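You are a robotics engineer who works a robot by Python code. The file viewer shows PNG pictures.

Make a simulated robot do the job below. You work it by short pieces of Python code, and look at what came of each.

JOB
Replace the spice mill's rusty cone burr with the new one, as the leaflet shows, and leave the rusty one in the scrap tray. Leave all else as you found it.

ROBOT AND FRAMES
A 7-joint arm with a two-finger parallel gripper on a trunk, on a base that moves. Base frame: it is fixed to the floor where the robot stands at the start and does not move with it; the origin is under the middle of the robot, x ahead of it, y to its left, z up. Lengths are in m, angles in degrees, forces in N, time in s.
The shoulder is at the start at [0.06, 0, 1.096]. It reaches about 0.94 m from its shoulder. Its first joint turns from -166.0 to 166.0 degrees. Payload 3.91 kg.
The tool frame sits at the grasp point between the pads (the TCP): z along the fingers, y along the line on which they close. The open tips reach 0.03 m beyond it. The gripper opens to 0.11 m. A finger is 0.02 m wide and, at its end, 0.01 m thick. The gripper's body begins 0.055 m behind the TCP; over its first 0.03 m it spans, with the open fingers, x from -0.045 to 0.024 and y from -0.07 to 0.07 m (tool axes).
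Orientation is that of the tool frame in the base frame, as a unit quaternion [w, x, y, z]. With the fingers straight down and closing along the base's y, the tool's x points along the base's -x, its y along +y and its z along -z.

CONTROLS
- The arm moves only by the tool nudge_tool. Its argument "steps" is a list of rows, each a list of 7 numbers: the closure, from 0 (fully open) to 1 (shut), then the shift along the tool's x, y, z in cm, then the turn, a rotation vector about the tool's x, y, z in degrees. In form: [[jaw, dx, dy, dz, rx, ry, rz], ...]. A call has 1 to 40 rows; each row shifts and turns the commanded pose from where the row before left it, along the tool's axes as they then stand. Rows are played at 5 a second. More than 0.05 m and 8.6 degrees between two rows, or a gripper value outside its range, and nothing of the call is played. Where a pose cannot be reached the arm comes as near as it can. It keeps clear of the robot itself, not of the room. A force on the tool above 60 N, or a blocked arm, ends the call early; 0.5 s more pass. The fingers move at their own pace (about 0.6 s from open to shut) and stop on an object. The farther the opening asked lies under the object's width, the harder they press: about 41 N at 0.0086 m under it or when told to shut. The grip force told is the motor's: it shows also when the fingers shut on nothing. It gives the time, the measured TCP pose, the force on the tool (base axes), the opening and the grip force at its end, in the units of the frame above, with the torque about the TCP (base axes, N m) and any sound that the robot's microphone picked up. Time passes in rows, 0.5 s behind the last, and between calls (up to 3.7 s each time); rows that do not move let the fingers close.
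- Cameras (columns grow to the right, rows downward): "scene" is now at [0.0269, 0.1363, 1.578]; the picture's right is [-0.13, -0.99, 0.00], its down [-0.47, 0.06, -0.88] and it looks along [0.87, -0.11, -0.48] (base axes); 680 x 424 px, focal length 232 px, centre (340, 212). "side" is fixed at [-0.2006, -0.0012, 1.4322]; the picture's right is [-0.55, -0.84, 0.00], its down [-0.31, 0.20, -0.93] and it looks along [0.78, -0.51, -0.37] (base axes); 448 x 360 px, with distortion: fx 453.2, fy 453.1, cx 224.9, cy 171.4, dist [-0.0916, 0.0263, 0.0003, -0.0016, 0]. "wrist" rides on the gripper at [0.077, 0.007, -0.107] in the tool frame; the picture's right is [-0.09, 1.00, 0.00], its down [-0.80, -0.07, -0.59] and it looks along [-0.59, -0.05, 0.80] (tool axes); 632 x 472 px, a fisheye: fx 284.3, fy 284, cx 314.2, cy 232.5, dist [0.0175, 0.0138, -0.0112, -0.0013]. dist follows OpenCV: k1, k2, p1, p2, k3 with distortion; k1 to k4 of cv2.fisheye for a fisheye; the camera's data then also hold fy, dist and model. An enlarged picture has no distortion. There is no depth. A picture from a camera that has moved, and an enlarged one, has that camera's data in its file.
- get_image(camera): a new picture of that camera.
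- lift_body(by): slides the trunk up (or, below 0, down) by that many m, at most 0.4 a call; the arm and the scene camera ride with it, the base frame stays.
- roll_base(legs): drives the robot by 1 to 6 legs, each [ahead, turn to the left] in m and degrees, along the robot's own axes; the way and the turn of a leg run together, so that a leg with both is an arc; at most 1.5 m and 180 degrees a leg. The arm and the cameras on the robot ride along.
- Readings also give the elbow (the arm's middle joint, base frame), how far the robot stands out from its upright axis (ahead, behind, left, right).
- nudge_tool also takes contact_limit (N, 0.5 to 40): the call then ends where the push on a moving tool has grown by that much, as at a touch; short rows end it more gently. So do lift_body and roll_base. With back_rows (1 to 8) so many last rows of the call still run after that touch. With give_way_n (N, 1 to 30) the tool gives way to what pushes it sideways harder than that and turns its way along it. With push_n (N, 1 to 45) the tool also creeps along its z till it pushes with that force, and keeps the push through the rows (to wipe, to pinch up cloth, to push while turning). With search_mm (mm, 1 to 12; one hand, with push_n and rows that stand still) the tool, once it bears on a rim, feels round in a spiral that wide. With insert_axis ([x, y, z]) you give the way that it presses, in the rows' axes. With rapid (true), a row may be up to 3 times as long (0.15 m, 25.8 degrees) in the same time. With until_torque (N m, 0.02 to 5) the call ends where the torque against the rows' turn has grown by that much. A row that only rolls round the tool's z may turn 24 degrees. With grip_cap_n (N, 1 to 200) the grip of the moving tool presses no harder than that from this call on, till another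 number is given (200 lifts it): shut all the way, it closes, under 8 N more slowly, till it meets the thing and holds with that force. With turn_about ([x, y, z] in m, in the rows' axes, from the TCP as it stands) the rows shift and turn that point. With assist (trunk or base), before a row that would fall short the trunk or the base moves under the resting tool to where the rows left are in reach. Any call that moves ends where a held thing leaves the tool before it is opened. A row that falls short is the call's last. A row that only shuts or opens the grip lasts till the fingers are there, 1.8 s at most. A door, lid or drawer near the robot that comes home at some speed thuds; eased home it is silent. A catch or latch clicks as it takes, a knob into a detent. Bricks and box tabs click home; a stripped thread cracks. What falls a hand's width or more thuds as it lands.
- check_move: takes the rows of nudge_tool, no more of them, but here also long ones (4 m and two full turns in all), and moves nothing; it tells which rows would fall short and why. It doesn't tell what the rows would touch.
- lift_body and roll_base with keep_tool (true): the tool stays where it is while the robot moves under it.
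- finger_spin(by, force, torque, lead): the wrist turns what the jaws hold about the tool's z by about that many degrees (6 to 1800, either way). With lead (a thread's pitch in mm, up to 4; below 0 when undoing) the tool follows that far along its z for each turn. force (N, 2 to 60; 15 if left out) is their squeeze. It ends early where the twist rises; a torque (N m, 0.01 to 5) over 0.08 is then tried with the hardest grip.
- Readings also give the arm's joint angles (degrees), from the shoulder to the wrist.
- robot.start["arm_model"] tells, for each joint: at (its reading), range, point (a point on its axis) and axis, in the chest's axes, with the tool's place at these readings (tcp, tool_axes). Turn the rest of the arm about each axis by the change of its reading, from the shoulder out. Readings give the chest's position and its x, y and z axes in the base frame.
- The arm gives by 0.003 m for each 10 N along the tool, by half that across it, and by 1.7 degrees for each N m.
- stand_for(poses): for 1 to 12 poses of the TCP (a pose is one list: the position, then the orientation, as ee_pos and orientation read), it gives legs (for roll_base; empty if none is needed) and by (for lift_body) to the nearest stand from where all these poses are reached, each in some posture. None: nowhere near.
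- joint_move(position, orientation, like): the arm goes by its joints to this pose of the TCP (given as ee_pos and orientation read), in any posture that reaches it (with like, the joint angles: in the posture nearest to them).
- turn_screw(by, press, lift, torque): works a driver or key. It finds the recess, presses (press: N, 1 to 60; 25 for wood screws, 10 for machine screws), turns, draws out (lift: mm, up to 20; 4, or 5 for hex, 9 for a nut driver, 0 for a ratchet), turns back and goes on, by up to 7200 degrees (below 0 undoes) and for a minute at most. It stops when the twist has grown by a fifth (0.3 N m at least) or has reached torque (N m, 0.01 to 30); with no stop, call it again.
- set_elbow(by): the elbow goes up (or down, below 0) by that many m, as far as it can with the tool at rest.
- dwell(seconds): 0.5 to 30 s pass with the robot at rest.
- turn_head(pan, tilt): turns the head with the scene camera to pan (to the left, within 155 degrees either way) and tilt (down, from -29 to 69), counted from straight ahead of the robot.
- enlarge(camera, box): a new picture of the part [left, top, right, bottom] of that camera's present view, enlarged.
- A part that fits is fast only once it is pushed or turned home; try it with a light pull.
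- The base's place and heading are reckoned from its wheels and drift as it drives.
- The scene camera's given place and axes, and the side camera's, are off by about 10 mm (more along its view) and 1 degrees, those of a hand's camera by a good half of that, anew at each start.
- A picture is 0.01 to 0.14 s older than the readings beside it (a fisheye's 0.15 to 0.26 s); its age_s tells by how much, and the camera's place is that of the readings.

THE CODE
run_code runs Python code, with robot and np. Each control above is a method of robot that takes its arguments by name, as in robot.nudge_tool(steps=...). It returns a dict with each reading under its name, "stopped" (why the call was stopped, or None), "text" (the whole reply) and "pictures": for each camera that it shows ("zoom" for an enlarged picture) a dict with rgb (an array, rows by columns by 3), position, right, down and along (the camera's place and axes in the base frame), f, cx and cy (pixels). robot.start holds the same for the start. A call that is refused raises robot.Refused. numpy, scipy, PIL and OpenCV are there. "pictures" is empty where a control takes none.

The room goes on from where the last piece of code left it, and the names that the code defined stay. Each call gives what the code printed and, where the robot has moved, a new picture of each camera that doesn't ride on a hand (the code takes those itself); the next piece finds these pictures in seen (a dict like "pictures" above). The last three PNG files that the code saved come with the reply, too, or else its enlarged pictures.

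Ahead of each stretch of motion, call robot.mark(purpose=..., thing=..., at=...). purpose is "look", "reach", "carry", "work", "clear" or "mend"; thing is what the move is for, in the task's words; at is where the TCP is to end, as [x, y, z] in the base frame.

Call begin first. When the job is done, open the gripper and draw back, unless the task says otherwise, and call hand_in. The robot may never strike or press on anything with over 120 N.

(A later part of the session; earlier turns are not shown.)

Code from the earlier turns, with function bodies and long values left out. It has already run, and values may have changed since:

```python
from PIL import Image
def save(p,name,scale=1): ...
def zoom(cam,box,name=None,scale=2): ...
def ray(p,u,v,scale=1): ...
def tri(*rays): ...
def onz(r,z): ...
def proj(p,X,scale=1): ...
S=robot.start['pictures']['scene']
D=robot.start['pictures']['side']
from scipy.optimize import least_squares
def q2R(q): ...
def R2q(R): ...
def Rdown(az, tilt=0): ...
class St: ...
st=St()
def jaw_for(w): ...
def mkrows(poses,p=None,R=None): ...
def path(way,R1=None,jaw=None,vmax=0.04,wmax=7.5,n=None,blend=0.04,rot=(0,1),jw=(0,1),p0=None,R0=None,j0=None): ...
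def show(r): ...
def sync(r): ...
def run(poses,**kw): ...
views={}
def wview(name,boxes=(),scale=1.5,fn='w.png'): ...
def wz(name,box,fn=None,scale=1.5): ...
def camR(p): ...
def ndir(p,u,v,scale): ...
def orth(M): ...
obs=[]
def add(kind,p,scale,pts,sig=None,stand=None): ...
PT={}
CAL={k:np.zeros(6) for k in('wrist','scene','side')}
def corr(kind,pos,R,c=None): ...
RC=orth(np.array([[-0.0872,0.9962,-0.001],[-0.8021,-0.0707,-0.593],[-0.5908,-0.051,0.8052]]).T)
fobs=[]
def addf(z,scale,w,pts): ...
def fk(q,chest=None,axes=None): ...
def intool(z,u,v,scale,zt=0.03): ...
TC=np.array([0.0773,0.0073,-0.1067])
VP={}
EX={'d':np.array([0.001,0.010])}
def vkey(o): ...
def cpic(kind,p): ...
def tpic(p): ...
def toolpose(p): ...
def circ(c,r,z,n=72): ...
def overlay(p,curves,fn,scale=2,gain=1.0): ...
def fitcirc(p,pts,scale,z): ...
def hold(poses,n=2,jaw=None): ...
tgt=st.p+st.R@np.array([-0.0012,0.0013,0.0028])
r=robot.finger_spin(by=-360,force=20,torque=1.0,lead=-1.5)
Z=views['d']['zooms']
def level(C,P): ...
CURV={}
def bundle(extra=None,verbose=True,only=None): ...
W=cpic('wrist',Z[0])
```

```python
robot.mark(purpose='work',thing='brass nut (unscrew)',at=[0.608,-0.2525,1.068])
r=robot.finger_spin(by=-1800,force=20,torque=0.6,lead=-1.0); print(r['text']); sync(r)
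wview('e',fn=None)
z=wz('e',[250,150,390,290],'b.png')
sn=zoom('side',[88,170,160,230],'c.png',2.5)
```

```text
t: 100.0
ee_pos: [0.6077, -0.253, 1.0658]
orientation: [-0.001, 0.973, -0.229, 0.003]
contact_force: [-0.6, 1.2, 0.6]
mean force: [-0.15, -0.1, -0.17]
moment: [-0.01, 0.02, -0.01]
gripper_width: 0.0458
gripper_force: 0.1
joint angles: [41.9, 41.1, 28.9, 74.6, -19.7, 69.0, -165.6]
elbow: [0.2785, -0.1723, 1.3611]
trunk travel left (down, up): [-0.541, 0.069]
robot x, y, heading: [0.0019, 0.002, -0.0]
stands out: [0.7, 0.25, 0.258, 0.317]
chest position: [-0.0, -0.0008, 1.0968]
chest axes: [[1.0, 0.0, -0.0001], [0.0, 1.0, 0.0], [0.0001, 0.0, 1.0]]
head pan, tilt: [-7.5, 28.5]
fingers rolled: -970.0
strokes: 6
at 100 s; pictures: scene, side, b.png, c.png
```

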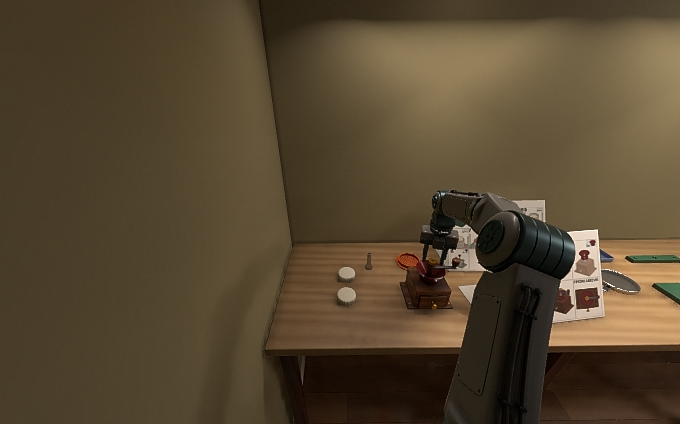

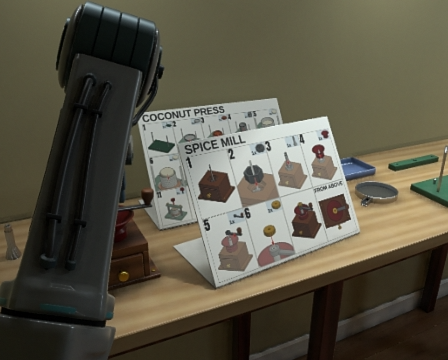

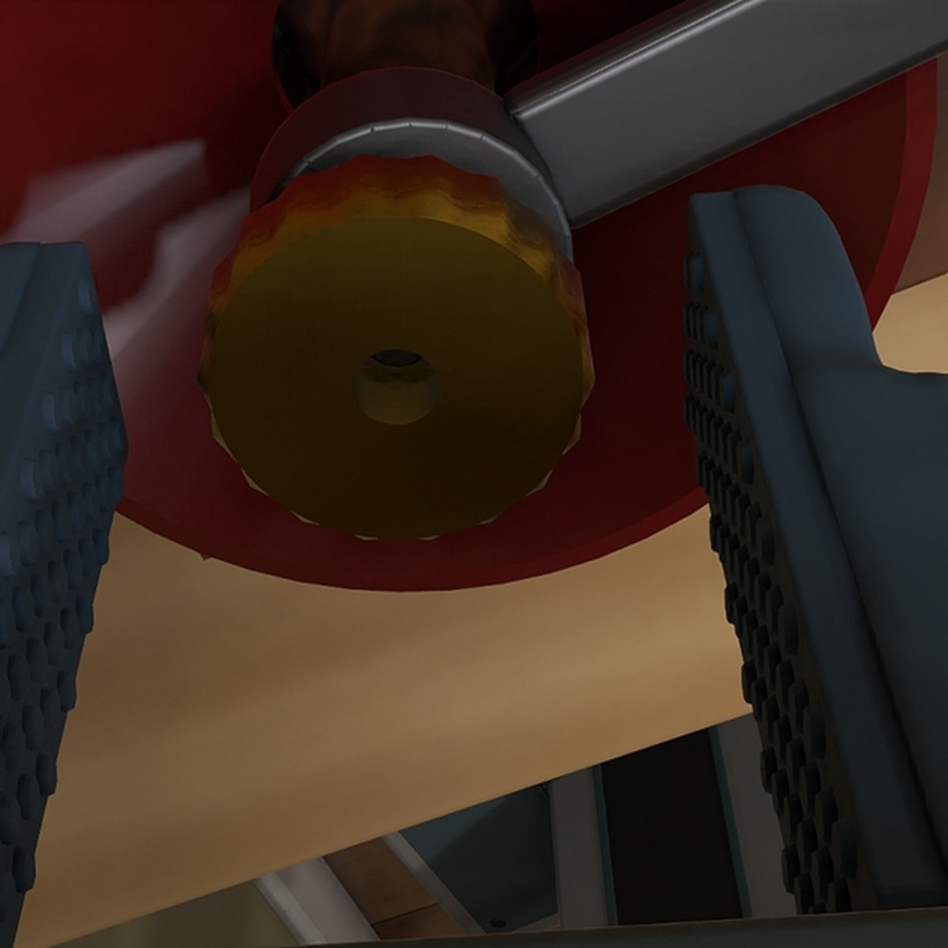

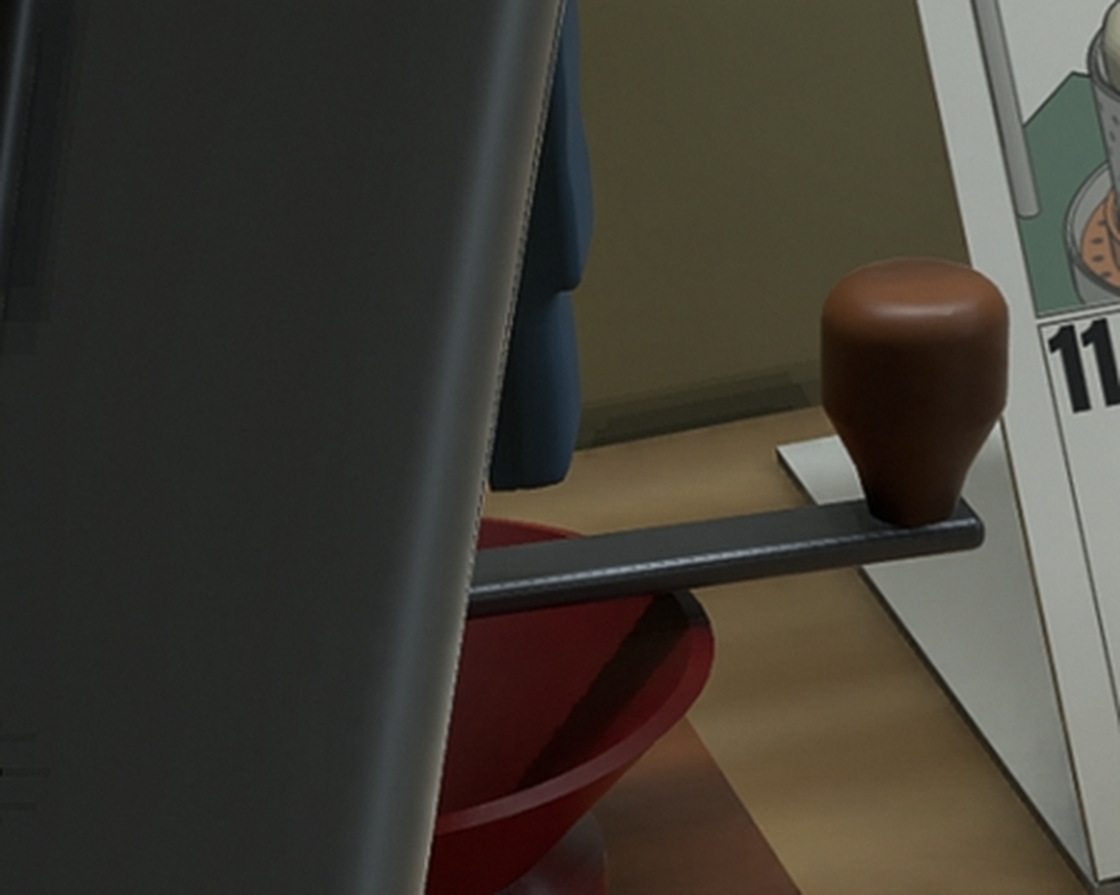

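```python
Z=views['e']['zooms']; T=tpic(Z[0])
def circ_in_tool(z,pts,scale,rad):
    T=tpic(z); from scipy.optimize import brentq
    zz=brentq(lambda h:fitcirc(T,pts,scale,h)[1]-rad,-0.06,0.4); c,_,e=fitcirc(T,pts,scale,zz); return np.r_[c,zz],e
print(circ_in_tool(Z[0],[(211,375),(400,217),(583,375),(405,538)],1.5,0.01457))
r=robot.finger_spin(by=-1800,force=20,torque=0.6,lead=-1.0); print(r['text']); sync(r)
wview('f',fn=None)
z=wz('f',[250,150,390,290],'b.png')
sc=zoom('scene',[412,240,462,280],'c.png',1.5)
```

```text
(array([-0.0008,  0.0001,  0.0223]), np.float64(2.4772756718286285e-05))
t: 129.5
ee_pos: [0.6059, -0.2532, 1.0711]
orientation: [-0.004, 0.974, -0.227, 0.001]
contact_force: [0.1, -0.3, -1.3]
moment: [0.05, 0.02, -0.02]
gripper_width: 0.0296
gripper_force: 17.6
joint angles: [42.7, 41.0, 30.1, 74.2, -20.0, 70.0, -165.8]
elbow: [0.2724, -0.1716, 1.366]
trunk travel left (down, up): [-0.542, 0.068]
robot x, y, heading: [0.0019, 0.002, -0.0]
stands out: [0.699, 0.25, 0.258, 0.317]
chest position: [-0.0, -0.0009, 1.0968]
chest axes: [[1.0, 0.0, -0.0001], [0.0, 1.0, 0.0001], [0.0001, -0.0001, 1.0]]
head pan, tilt: [-7.5, 28.5]
fingers rolled: -360.0
strokes: 3
stopped: it has come off its thread and is still held
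at 130 s; pictures: scene, side, b.png, c.png
```

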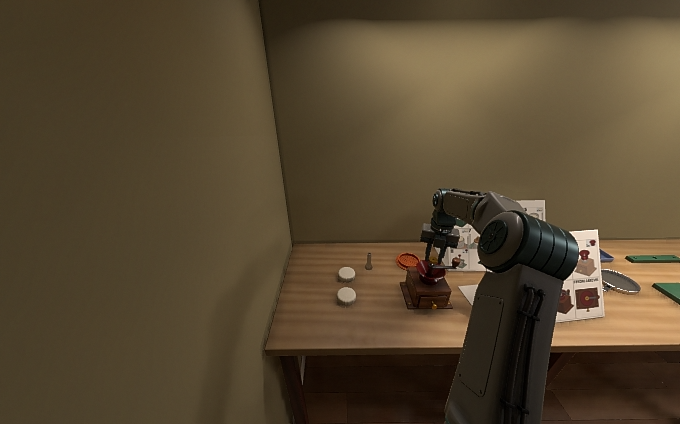

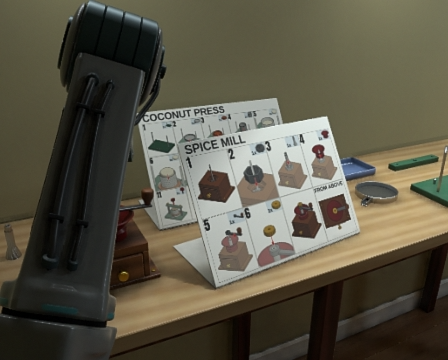

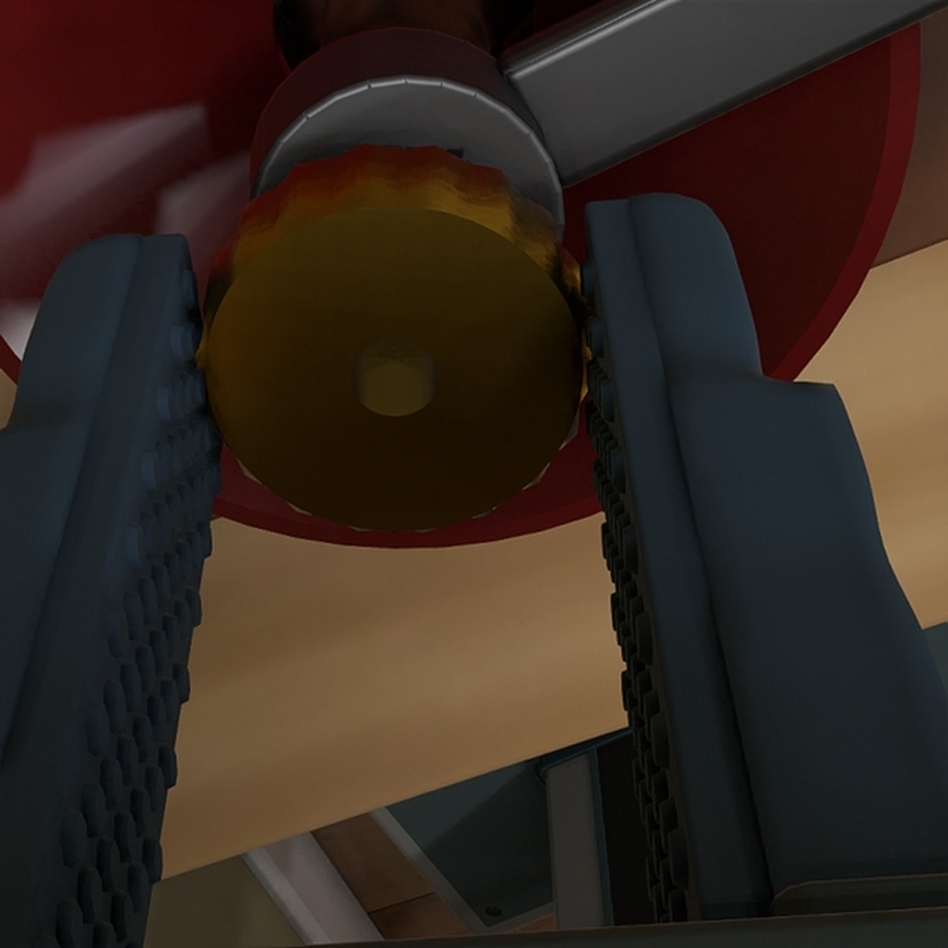

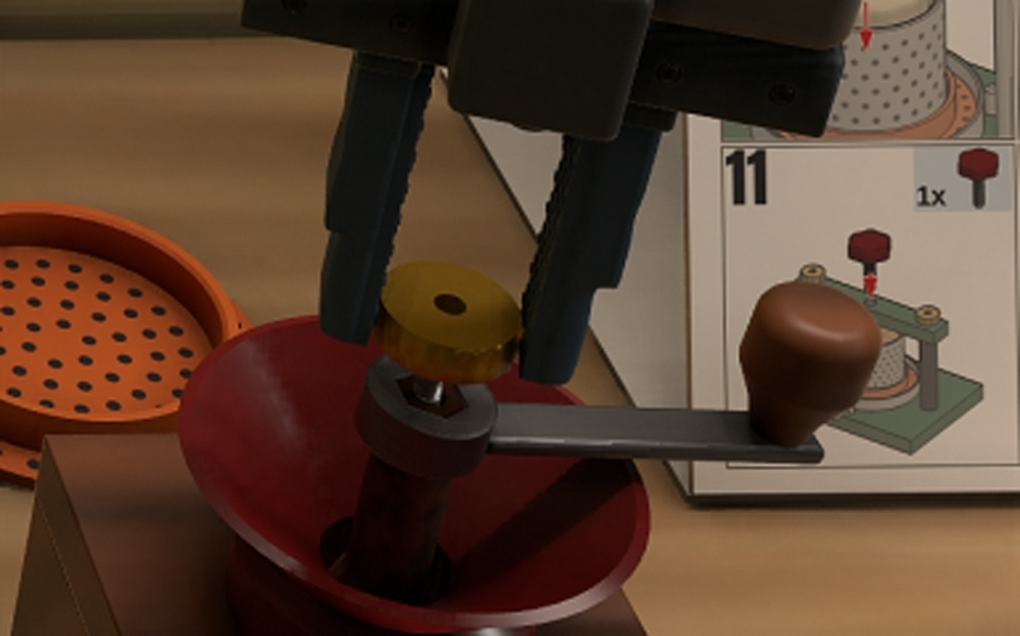

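```python
AX=PT['nut'].copy(); a=PT['BLtop']-PT['FLtop']; YAW=np.degrees(np.arctan2(a[1],a[0])); print('yaw',YAW)
def nt(X): 
    c,s=np.cos(np.radians(YAW)),np.sin(np.radians(YAW)); d=np.array(X)[:2]-AX[:2]; return np.array([c*d[0]+s*d[1],-s*d[0]+c*d[1],X[2]])
def W_(n,t,z):
    c,s=np.cos(np.radians(YAW)),np.sin(np.radians(YAW)); return np.array([AX[0]+c*n-s*t,AX[1]+s*n+c*t,z])
ZT=0.870
Sc=cpic('scene',S); Dc=cpic('side',D)
for n,a,h in [('newburr',(368.5,268),0),('white1',(346,272),0.025),('white2',(346,294),0.025),('orange',(409,262),0),('tblFL',(265,349),0),('tblBL',(292,243),0),('tblF',(470,348),0),('tblF2',(670,346),0),('tblB2',(660,239),0),('leafFR',(605,317),0),('trayFR',(613,257),0.018),('pan',(620,283),0),('legtop',(550,353),-0.03)]:
    X=onz(ray(Sc,*a),ZT+h); print(n,X,nt(X))
for n,a,h in [('tray FR rim',(374.7,167.5),0.018),('tray BR rim',(351,157.5),0.018),('tray F',(345,179),0),('leafFR',(360,232),0),('tbl front',(448,237),0)]:
    X=onz(ray(Dc,*a),ZT+h); print(n,X,nt(X))
X=tri(ray(Sc,613,257),ray(Dc,374.7,167.5)); print(X,nt(X[0]))
X=tri(ray(Sc,597.5,229.5),ray(Dc,327.5,116.5)); print('leafTR',X,nt(X[0]))
X=tri(ray(Sc,545,200),ray(Dc,276,98)); print('cocoTR',X,nt(X[0]))
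print(nt([0,0,0]),nt(PT['newtop']),nt(PT['leafTL']))
print(circ_in_tool(views['f']['zooms'][0],[(209,368),(398,208),(582,368),(403,530)],1.5,0.01457))
```

```text
yaw -6.39659886886584
newburr [ 0.7825 -0.0737  0.87  ] [0.1545 0.1967 0.87  ]
white1 [0.7446 0.0323 0.895 ] [0.1051 0.2978 0.895 ]
white2 [0.6298 0.0487 0.895 ] [-0.0109  0.3014  0.895 ]
orange [ 0.7971 -0.2655  0.87  ] [0.1904 0.0078 0.87  ]
tblFL [0.4718 0.3239 0.87  ] [-0.1985  0.5573  0.87  ]
tblBL [1.0144 0.2741 0.87  ] [0.3462 0.5682 0.87  ]
tblF [ 0.396  -0.3028  0.87  ] [-0.204 -0.074  0.87 ]
tblF2 [ 0.3254 -0.9129  0.87  ] [-0.2062 -0.6882  0.87  ]
tblB2 [ 0.7984 -1.6063  0.87  ] [ 0.341  -1.3246  0.87  ]
leafFR [ 0.4382 -0.8284  0.87  ] [-0.1036 -0.5917  0.87  ]
trayFR [ 0.6904 -1.1777  0.888 ] [ 0.186  -0.9107  0.888 ]
pan [ 0.5659 -1.0591  0.87  ] [ 0.0491 -0.8066  0.87  ]
legtop [ 0.3658 -0.5593  0.84  ] [-0.2055 -0.3322  0.84  ]
tray FR rim [ 0.6913 -1.1788  0.888 ] [ 0.187  -0.9116  0.888 ]
tray BR rim [ 0.8011 -1.1837  0.888 ] [ 0.2966 -0.9043  0.888 ]
tray F [ 0.7043 -1.0532  0.87  ] [ 0.186  -0.7854  0.87  ]
leafFR [ 0.4416 -0.8289  0.87  ] [-0.1001 -0.5917  0.87  ]
tbl front [ 0.3015 -0.9968  0.87  ] [-0.2206 -0.7742  0.87  ]
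(array([ 0.6898, -1.1766,  0.8888]), [0.00018754962667599014, 0.0001875496266762545]) [ 0.1852 -0.9097  0.8888]
leafTR (array([ 0.589 , -0.8274,  1.1333]), [0.0005421613868916874, 0.0005421613868919547]) [ 0.0462 -0.5739  1.1333]
cocoTR (array([ 0.8122, -0.8411,  1.137 ]), [0.0012671639427654124, 0.001267163942765141]) [ 0.2695 -0.5626  1.137 ]
[-0.6313  0.1828  0.    ] [0.1579 0.1961 0.9486] [-0.0031 -0.1512  1.1354]
(array([-0.0002,  0.0001,  0.0225]), np.float64(3.4336907703547137e-06))
at 130 s; pictures: none, as the robot has not moved
```

```python
AZ=YAW+270
st.jaw=1.0
NUTP=W_(-0.145,0.115,ZT+0.0325)
robot.mark(purpose='carry',thing='brass nut',at=list(NUTP))
ps=path([st.p+[0,0,0.035],W_(-0.14,0.11,1.075),NUTP+[0,0,0.008]],Rdown(AZ),blend=0.06,rot=(0.08,0.85),vmax=0.035)
print(len(ps),robot.check_move(steps=mkrows(ps))['text'])
r=run(ps)
r=run(path([st.p+[0,0,-0.014]],n=5),contact_limit=3)
wview('g'); z=wz('g',[250,150,390,290],'b.png')
```

```text
16 every row is in reach
t: 131.5
ee_pos: [0.533, -0.1784, 1.0845]
orientation: [-0.002, 0.899, -0.438, 0.003]
contact_force: [-0.1, 0.5, -0.1]
moment: [0.02, 0.01, -0.01]
gripper_width: 0.0
gripper_force: 31.7
joint angles: [41.6, 25.0, 27.4, 97.2, -12.6, 60.6, -138.3]
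elbow: [0.2157, -0.1151, 1.427]
joints allow a turn about the tool's z of: [360.0, -70.0]
trunk travel left (down, up): [-0.542, 0.068]
robot x, y, heading: [0.002, 0.002, -0.0]
stands out: [0.597, 0.25, 0.258, 0.27]
chest position: [-0.0003, -0.0004, 1.0967]
chest axes: [[1.0, -0.0002, 0.0002], [0.0002, 1.0, -0.0004], [-0.0002, 0.0004, 1.0]]
head pan, tilt: [-7.5, 28.5]
stopped in row 8: the held thing left the tool; the commanded pose is now the measured one
t 131.5 stopped stopped in row 8: the held thing left the tool; the commanded pose is now the measured one pos [0.533, -0.1784, 1.0845] az -51.95 z [ 0.0071  0.001  -1.    ] F [-0.1, 0.5, -0.1] M [0.02, 0.01, -0.01] w 0.0 gf 31.7 
  q [41.6, 25.0, 27.4, 97.2, -12.6, 60.6, -138.3] elbow [0.2157, -0.1151, 1.427] chest [-0.0003, -0.0004, 1.0967]
t 132.8 stopped None pos [0.5339, -0.1784, 1.0708] az -51.95 z [ 0.0071  0.001  -1.    ] F [-0.5, 0.0, 0.4] M [0.0, 0.01, 0.0] w 0.0 gf 31.8 
  q [41.4, 25.9, 27.1, 98.1, -13.2, 58.8, -138.0] elbow [0.2167, -0.1172, 1.4237] chest [-0.0, -0.0009, 1.0968]
at 133 s; pictures: scene, side, w.png, b.png
```

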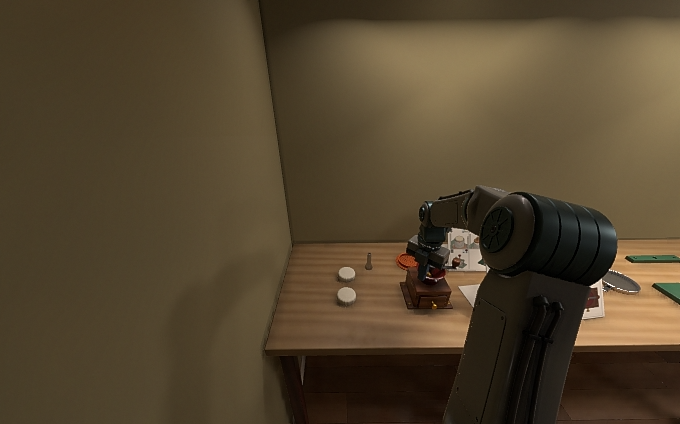

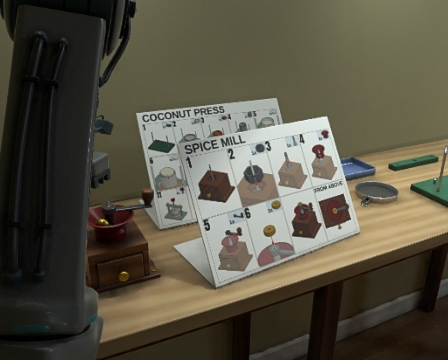

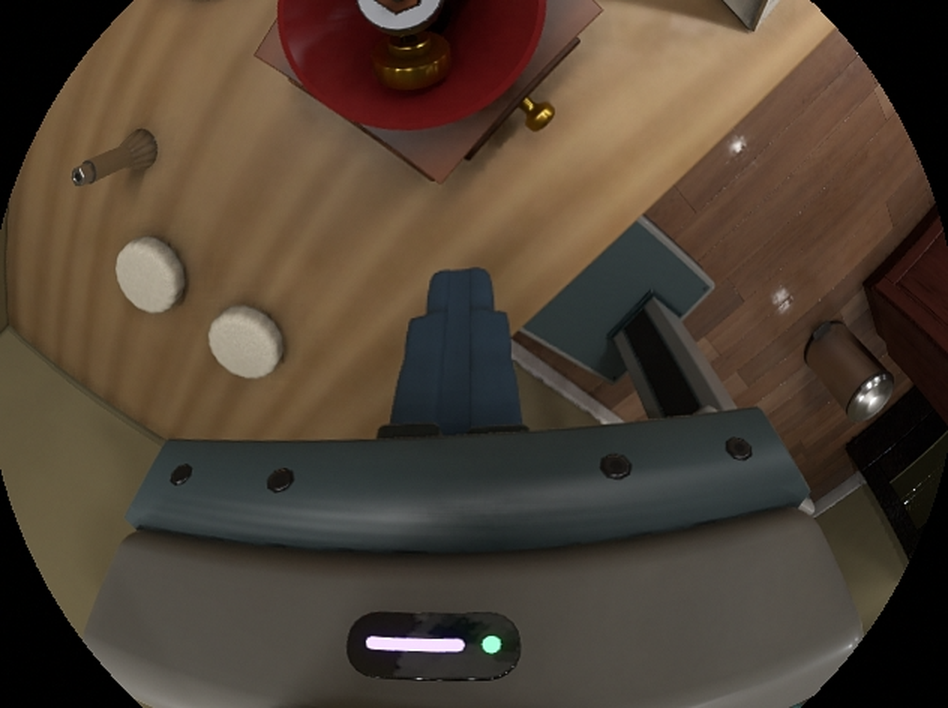

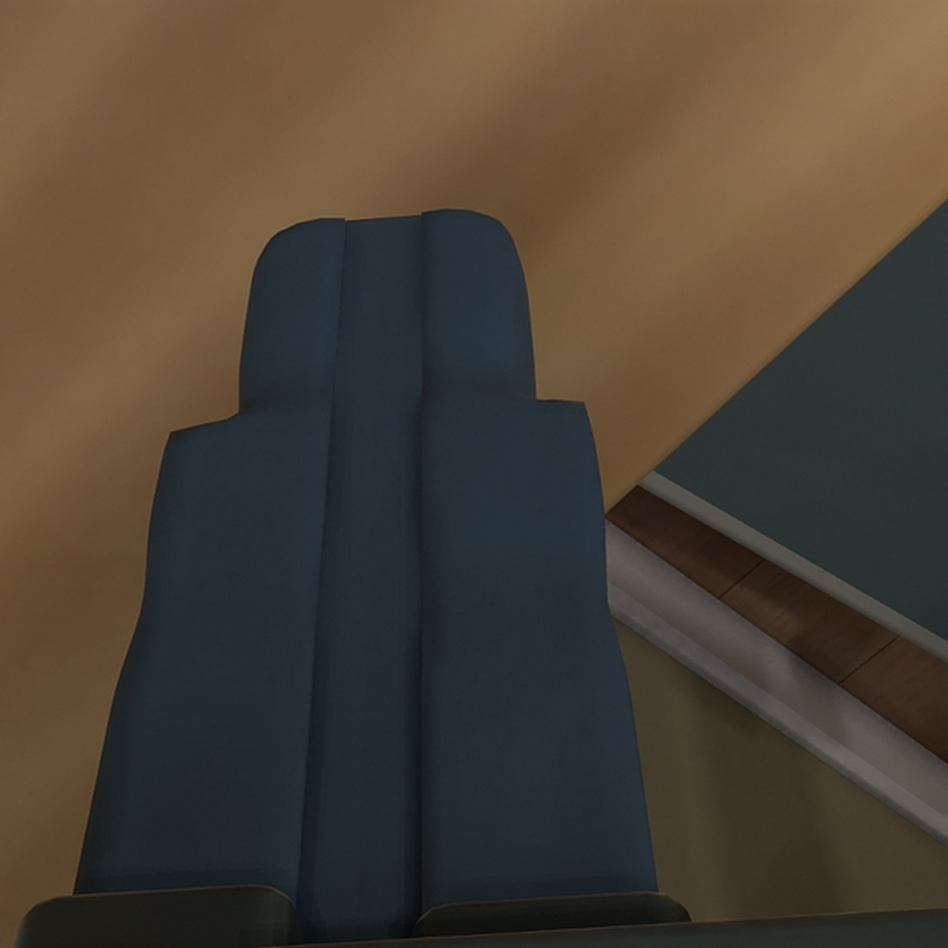

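```python
z=wz('g',[200,0,360,110],'a.png')
sn=zoom('side',[85,190,150,242],'b.png',2.5)
sc=zoom('scene',[410,250,460,290],'c.png',1.5)
```

```text
at 133 s; pictures: a.png, b.png, c.png
```

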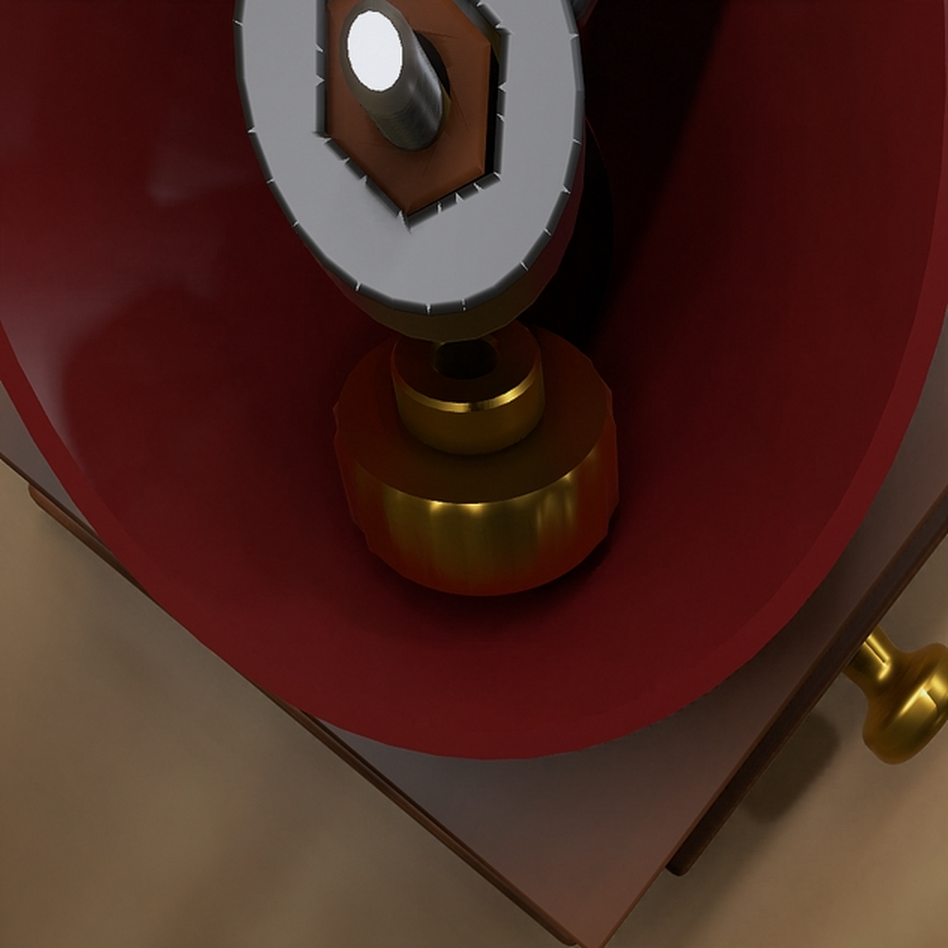

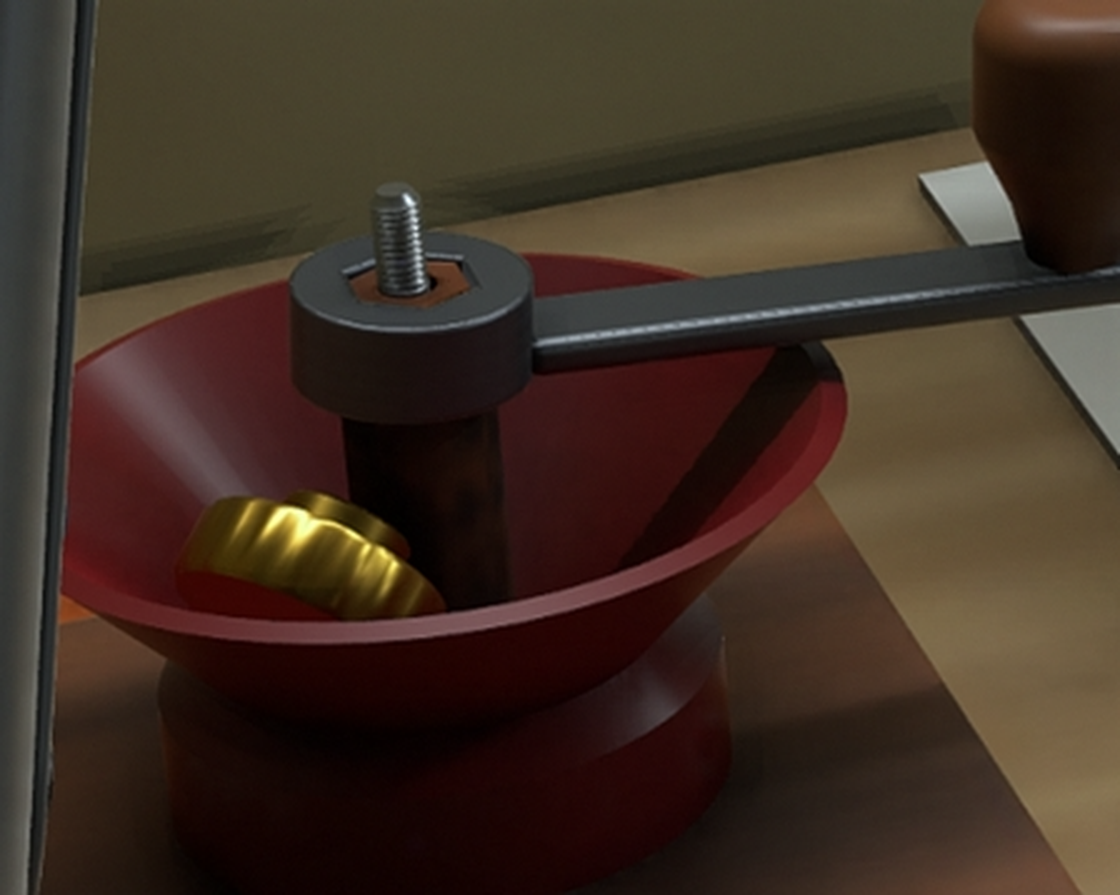

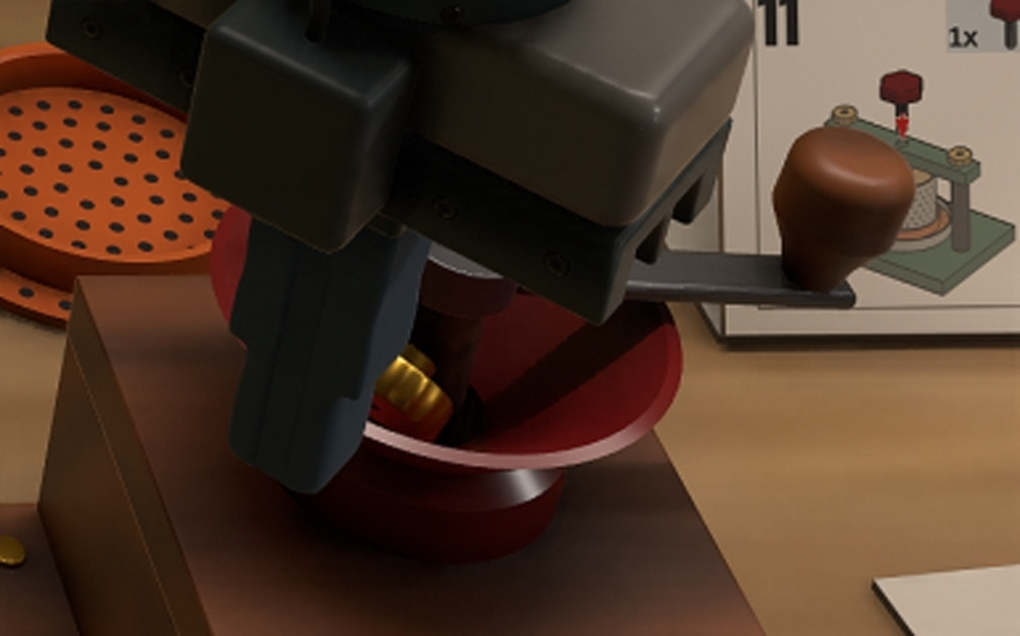

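```python
class Stop(Exception): pass
def run(poses,ok=False,**kw):
    r=robot.nudge_tool(steps=mkrows(poses),**kw); st.r=r; st.jaw=poses[-1][2]
    if r['stopped'] or any(k in kw for k in('push_n','give_way_n','search_mm')): sync(r); print([l for l in r['text'].split('\n') if not l.split(':')[0] in('t','ee_pos','orientation','contact_force','moment','gripper_width','gripper_force','joint angles','elbow','trunk travel left (down, up)','robot x, y, heading','stands out','chest position','chest axes','head pan, tilt')])
    else: st.p=np.array(poses[-1][0],float); st.R=poses[-1][1]
    show(r)
    if r['stopped'] and not ok: raise Stop(r['stopped'])
    return r
def gsave(p,fn,scale=1.5,gain=1.6,grid=0):
    im=Image.fromarray(np.clip(255*(np.asarray(p['rgb'])/255.)**(1/gain),0,255).astype(np.uint8)); im=im.resize((int(im.width*scale),int(im.height*scale)),Image.LANCZOS); im.save(fn)
r=robot.dwell(seconds=0.5); st.r=r
wview('g2',fn=None)
zg1=wz('g2',[160,0,420,135]); gsave(zg1,'a.png')
zg2=wz('g2',[243,8,308,68]); gsave(zg2,'b.png',1.5,2.0)
sg=zoom('side',[92,198,124,230]); gsave(sg,'c.png',2.5,1.8)
```

```text
at 133 s; pictures: scene, side, a.png, b.png, c.png
```

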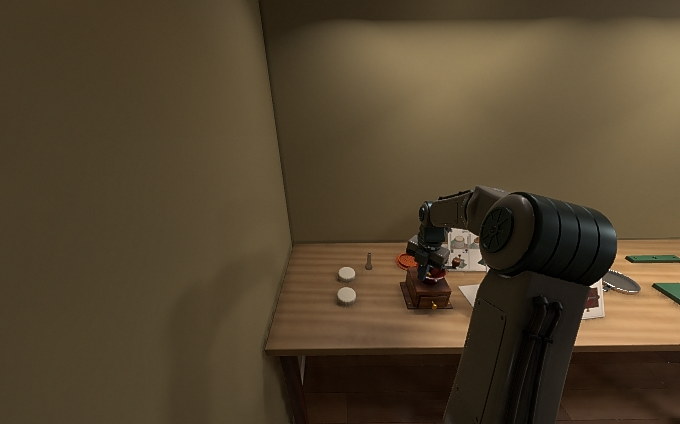

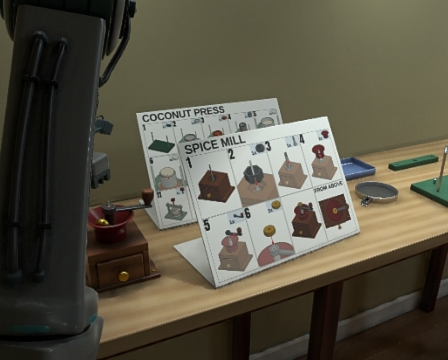

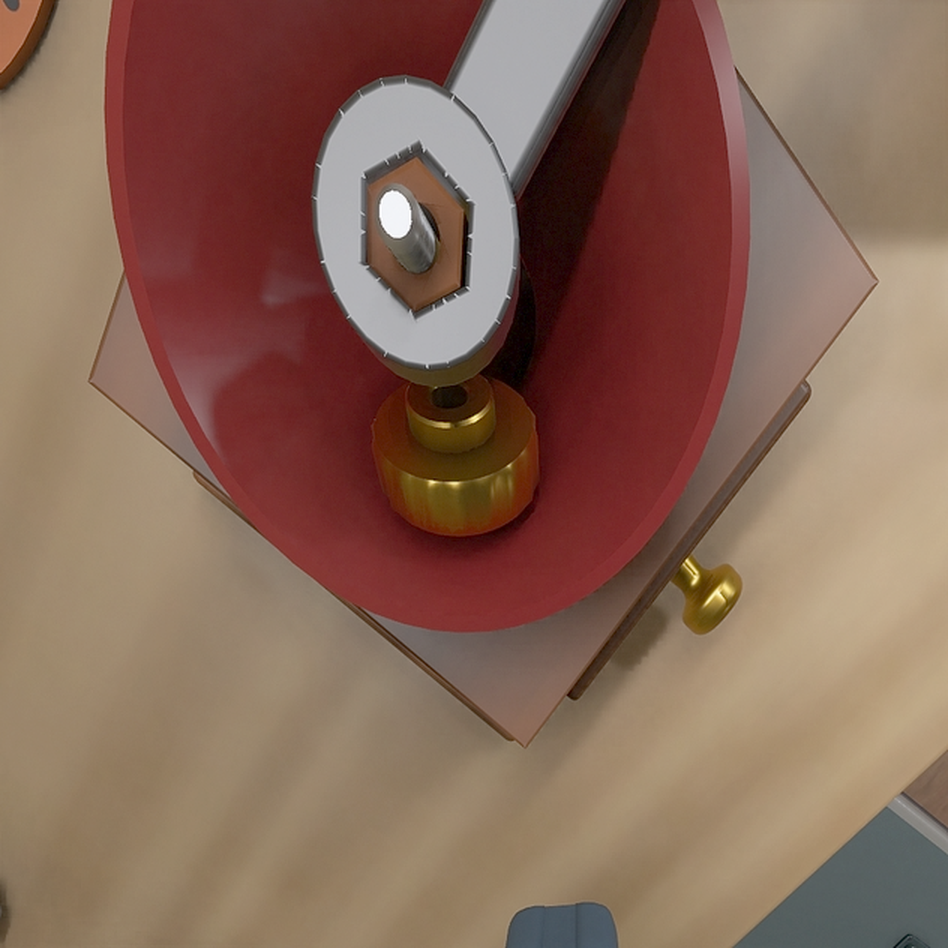

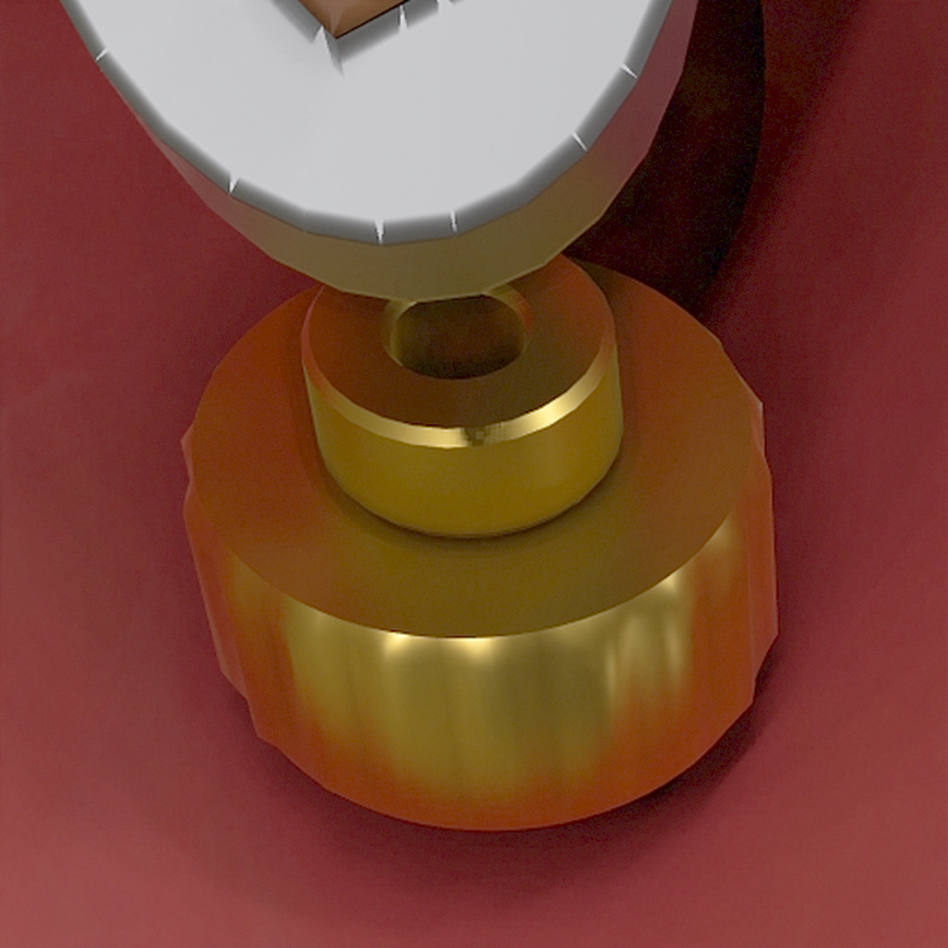

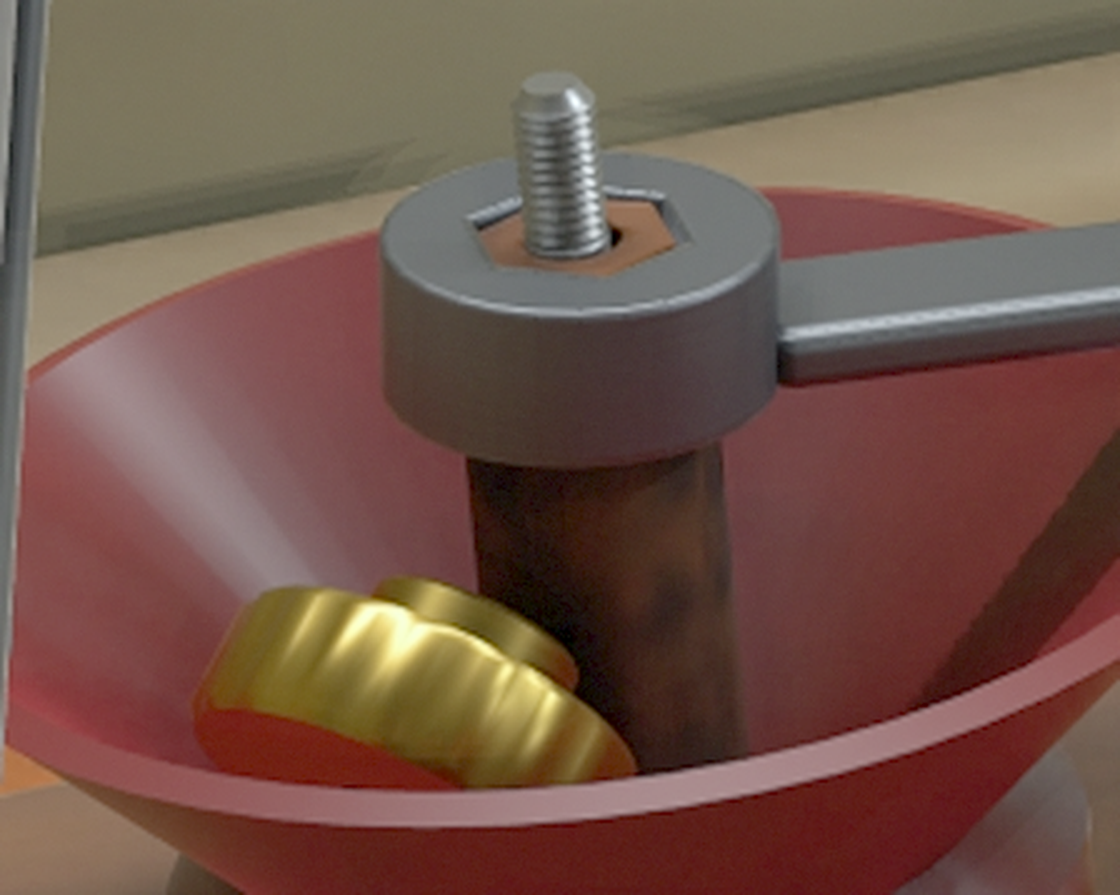

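```python
def pnp(z,scale,pts,P=None,sig=(0.001,0.0015)):
    P=PT if P is None else P
    pos=np.array(z['position'],float); R=orth(camR(z)); key=tuple(np.round(pos,4))
    ds={n:ndir(z,u,v,scale) for n,(u,v) in pts.items()}
    def res(x):
        p2,R2=corr('wrist',pos,R,CAL['wrist']+x); o=[]
        for n,d in ds.items():
            v=R2.T@(P[n]-p2); v/=np.linalg.norm(v); o+=list(np.cross(v,d)/0.001)
        return np.r_[o,x[:3]/sig[0],x[3:]/sig[1]]
    s=least_squares(res,np.zeros(6),x_scale=0.01); VP[key]=s.x
    print('pnp',np.round(s.x[:3]*1000,2),np.round(np.degrees(s.x[3:]),2),'res',np.round(np.linalg.norm(s.fun[:-6].reshape(-1,3),axis=1),1))
pnp(zg1,1.5,dict(BLtop=(89,381),FLtop=(526,748),FRtop=(879,282)))
W1=cpic('wrist',zg1); W2=cpic('wrist',zg2); SG=cpic('side',sg)
tip=tri(ray(W1,395,213,1.5),ray(SG,556,82,2.5)); print('spindle tip',tip,nt(tip[0]))
def raycirc(p,u,v,scale,C,b,r):
    o,d=ray(p,u,v,scale); e1=np.cross(b,[0.3,0.5,0.1]); e1/=np.linalg.norm(e1); e2=np.cross(b,e1)
    a=np.linspace(0,2*np.pi,721); X=C+r*(np.outer(np.cos(a),e1)+np.outer(np.sin(a),e2))-o
    dist=np.linalg.norm(np.cross(X,d),axis=1); k=dist.argmin(); tg=-np.sin(a[k])*e1+np.cos(a[k])*e2; n=np.cross(tg,d); n/=np.linalg.norm(n)
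    if n@(X[k]+o-C)<0: n=-n
    return X[k]@n
def bvec(az,tl): return np.array([np.sin(tl)*np.cos(az),np.sin(tl)*np.sin(az),np.cos(tl)])
def nres(x):
    C=x[:3]; b=bvec(x[3],x[4]); hb,rb,th=x[5:8]; o=[]
    for u,v in[(308,335),(340,390),(462,428),(570,390),(603,335)]: o.append(raycirc(W2,u,v,1.5,C+b*(th/2+hb),b,rb))
    for u,v in[(190,450),(240,558),(350,620),(470,637),(600,614),(700,552),(755,440),(720,345),(215,368),(308,291),(600,265)]: o.append(raycirc(W2,u,v,1.5,C+b*th/2,b,0.01457))
    for u,v in[(490,830),(330,790),(680,775)]: o.append(raycirc(W2,u,v,1.5,C-b*th/2,b,0.0149))
    for u,v in[(240,710),(340,733),(460,785),(215,767)]: o.append(raycirc(SG,u,v,2.5,C-b*th/2,b,0.0147))
    for u,v in[(290,586),(375,597),(500,650),(630,755)]: o.append(raycirc(SG,u,v,2.5,C+b*th/2,b,0.0148))
    return np.array(o)*1000
s=least_squares(nres,np.r_[AX[0]-0.016,AX[1]+0.018,0.997,np.radians(-48),np.radians(42),0.005,0.007,0.01],x_scale=[.001]*3+[.02,.02]+[.001]*3,diff_step=1e-4)
x=s.x; NC=x[:3].copy(); NB=bvec(x[3],x[4]); print(NC,np.degrees(x[3:5]),x[5:],np.round(s.fun,2)); d=NC-AX; print('radius',np.hypot(*d[:2]),'az',np.degrees(np.arctan2(d[1],d[0])))
print('rim outer',fitcirc(W1,[(105,130),(130,300),(260,533),(460,632),(660,530),(750,190)],1.5,1.003))
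print('rim inner',fitcirc(W1,[(123,130),(148,320),(700,440),(733,200)],1.5,1.005))
print('hub',fitcirc(W1,[(312,200),(400,76),(519,230),(440,371)],1.5,1.0255))
cs=[circ(AX,0.05,1.003),circ(AX,0.0475,1.005),circ(AX,0.014,1.0255),circ(AX,0.014,1.0145),circ(AX,0.003,tip[0][2])]
overlay(SG,cs,'a.png',2.5,1.6)
Wc=cpic('wrist',views['c']['zooms'][0])
for zz in(0.972,0.976,0.98): print('throat',zz,fitcirc(Wc,[(399,630),(463,575),(527,625),(405,660),(520,660)],1.5,zz))
for zz in(1.002,1.004,1.006): print('rim',zz,fitcirc(Wc,[(201,655),(460,412),(720,645),(400,892),(560,887)],1.5,zz),fitcirc(Wc,[(216,655),(460,433),(706,645)],1.5,zz))
```

```text
pnp [ 0.55 -0.04 -0.1 ] [0.   0.01 0.  ] res [0.2 0.3 0.1]
spindle tip (array([ 0.6073, -0.2524,  1.0364]), [8.0707574224198e-05, 8.070757422419342e-05]) [ 0.0003 -0.0003  1.0364]
[ 0.5956 -0.234   0.9928] [-57.2015  54.2889] [ 0.005  -0.0074  0.0099] [-0.04  0.06 -0.03 -0.05  0.04 -0.11 -0.01  0.03 -0.01 -0.09 -0.09 -0.14
  0.01 -0.11  0.05 -0.03  0.04  0.07  0.05  0.17  0.07 -0.17 -0.07  0.04
 -0.16 -0.09  0.19]
radius 0.021318691868736056 az 122.47416686853488
rim outer (array([ 0.6073, -0.2521]), np.float64(0.05045162208982942), np.float64(0.00027746110429936743))
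rim inner (array([ 0.6059, -0.25  ]), np.float64(0.047756023813190496), np.float64(5.5000554602502305e-05))
hub (array([ 0.6067, -0.2529]), np.float64(0.01390733992126726), np.float64(0.00015684399982982163))
throat 0.972 (array([ 0.6072, -0.2524]), np.float64(0.014208746301206217), np.float64(0.0003395165223195537))
throat 0.976 (array([ 0.6075, -0.2509]), np.float64(0.013915845208779955), np.float64(0.0003325176810419564))
throat 0.98 (array([ 0.6078, -0.2494]), np.float64(0.01362294411636542), np.float64(0.00032551883976178995))
rim 1.002 (array([ 0.607 , -0.2532]), np.float64(0.05068369178208577), np.float64(0.0007506218827718625)) (array([ 0.6068, -0.2534]), np.float64(0.04792571252432585), np.float64(3.767819389821625e-15))
rim 1.004 (array([ 0.6072, -0.2523]), np.float64(0.05006575457817143), np.float64(0.0007414702765800377)) (array([ 0.607 , -0.2525]), np.float64(0.047341400692414645), np.float64(2.1094237467877974e-15))
rim 1.006 (array([ 0.6074, -0.2514]), np.float64(0.049447817374252745), np.float64(0.0007323186703904472)) (array([ 0.6072, -0.2516]), np.float64(0.046757088860513295), np.float64(5.3013149425851225e-15))
at 133 s; pictures: a.png
```

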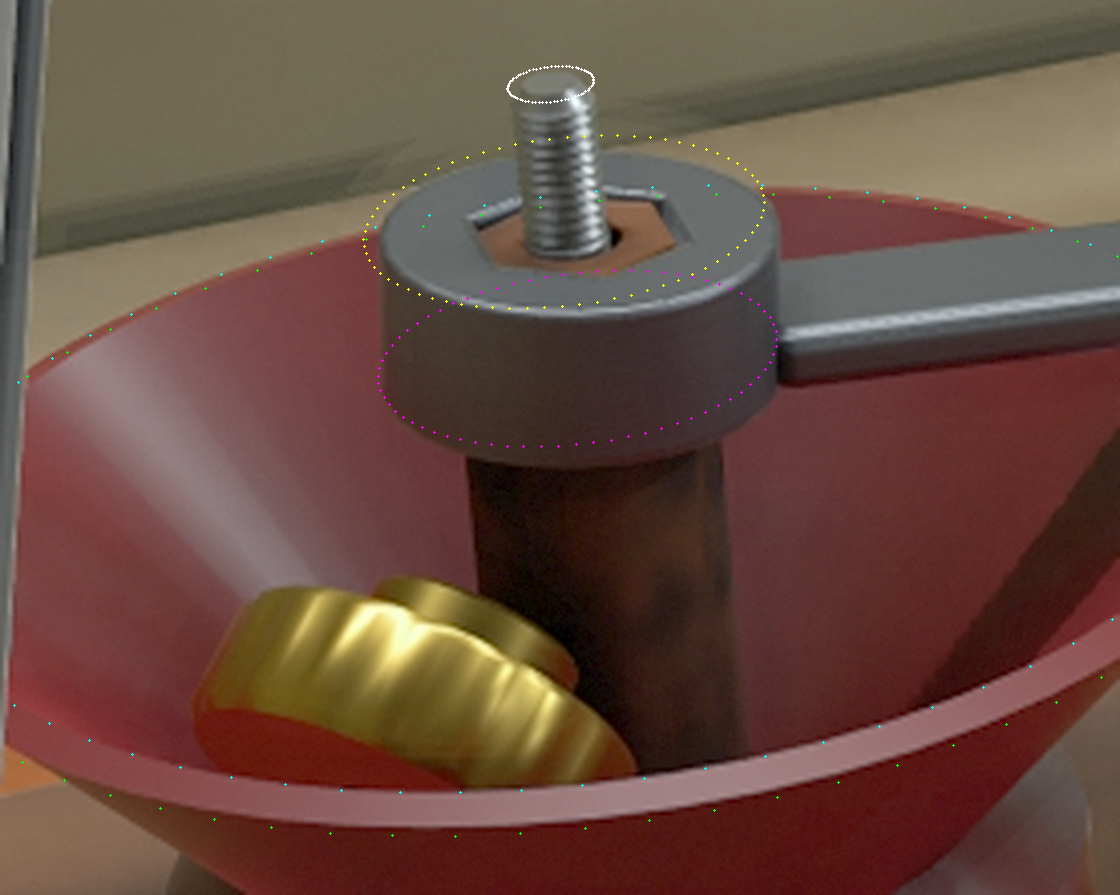

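```python
zf=views['g']['zooms'][0]; T=tpic(zf)
def onx(p,u,v,scale,x):
    o,d=ray(p,u,v,scale); return o+d*(x-o[0])/d[0]
for uv in[(345,218),(422,213),(300,222),(258,255),(240,400),(170,432),(330,405),(422,400),(535,398),(585,402),(515,245),(147,580),(608,580),(75,893),(657,893)]:
    print(uv,onx(T,*uv,1.5,0.010),onx(T,*uv,1.5,0.007)[1:])
E=np.r_[(NC-AX)[:2]/np.linalg.norm((NC-AX)[:2]),0]; RE=np.linalg.norm((NC-AX)[:2])
def finger_pts(w):
    P=[]
    for z in np.arange(0.03,-0.03,-0.002):
        th=0.010 if z>0.011 else 0.015
        for x in np.linspace(-0.01,0.01,5):
            for y in(w/2,w/2+th): P.append((x,y,z))
    return np.array(P)
def wall_clear(X):
    r=np.hypot(X[:,0]-AX[0],X[:,1]-AX[1]); a=np.array([0.0142,0.9738]); b=np.array([0.0473,1.0042]); c=np.array([0.0503,1.003])
    Q=np.c_[r,X[:,2]]; d=(b-a)/np.linalg.norm(b-a); n=np.array([-d[1],d[0]]); s=(Q-a)@d
    return np.where(s<np.linalg.norm(b-a),(Q-a)@n,np.minimum(np.linalg.norm(Q-b,axis=1),np.linalg.norm(Q-c,axis=1))).min()
AZN=np.degrees(np.arctan2(-E[1],-E[0]))
rim=NC+np.outer(np.linspace(-0.005,0.005,41),NB)
for al in(-40,-30,-20,0,20,30,40,45,50):
    R=Rdown(AZN,-al); best=None
    for dx in np.arange(-0.014,0.0141,0.0005):
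        for dz in np.arange(0.018,0.034,0.0005):
            p=NC-R@np.array([dx,0,dz]); loc=(rim-p)@R
            m=np.minimum(0.01-np.abs(loc[:,0]),0.03-loc[:,2]); cover=(m>0).sum()*0.25; sc_=np.clip(m,0,0.003).sum()
            if best is not None and sc_<=best[0]: continue
            cl=wall_clear(p+finger_pts(0.032)@R.T)
            if cl>0.0: best=(sc_,cover,m.max(),dx,dz,cl)
    print(al,np.round(best,4))
```

```text
(345, 218) [ 0.01   -0.0031  0.0305] [-0.0036  0.0367]
(422, 213) [0.01   0.003  0.0303] [0.0028 0.0365]
(300, 222) [ 0.01   -0.0066  0.0304] [-0.0073  0.0366]
(258, 255) [ 0.01   -0.0096  0.0253] [-0.0104  0.0312]
(240, 400) [ 0.01   -0.0093  0.0042] [-0.0101  0.0092]
(170, 432) [ 0.01   -0.0137  0.0008] [-0.0147  0.0056]
(330, 405) [ 0.01   -0.0032  0.0027] [-0.0037  0.0076]
(422, 400) [0.01   0.003  0.0025] [0.0027 0.0074]
(535, 398) [0.01   0.0104 0.0017] [0.0105 0.0065]
(585, 402) [0.01   0.0136 0.0007] [0.0139 0.0055]
(515, 245) [0.01   0.01   0.0236] [0.0101 0.0295]
(147, 580) [ 0.01   -0.0133 -0.0153] [-0.0143 -0.0113]
(608, 580) [ 0.01    0.0135 -0.0184] [ 0.0138 -0.0145]
(75, 893) [ 0.01   -0.0138 -0.0401] [-0.0148 -0.0372]
(657, 893) [ 0.01    0.0138 -0.0424] [ 0.014  -0.0396]
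-40 [0.0429 5.25   0.0036 0.0055 0.03   0.0001]
-30 [0.0417 5.25   0.0046 0.002  0.03   0.0003]
-20 [ 0.047   5.75    0.0043 -0.0085  0.0295  0.0002]
0 [ 0.041   6.      0.0034 -0.009   0.0295  0.0001]
20 [ 0.0384  5.      0.0029 -0.01    0.0285  0.    ]
30 [ 0.0373  5.25    0.0025 -0.01    0.028   0.    ]
40 [ 0.0374  4.5     0.0037 -0.0105  0.026   0.0001]
45 [ 0.0419  5.      0.003  -0.01    0.0265  0.0001]
50 [ 0.0429  5.25    0.0036 -0.01    0.0255  0.0001]
at 133 s; pictures: none, as the robot has not moved
```

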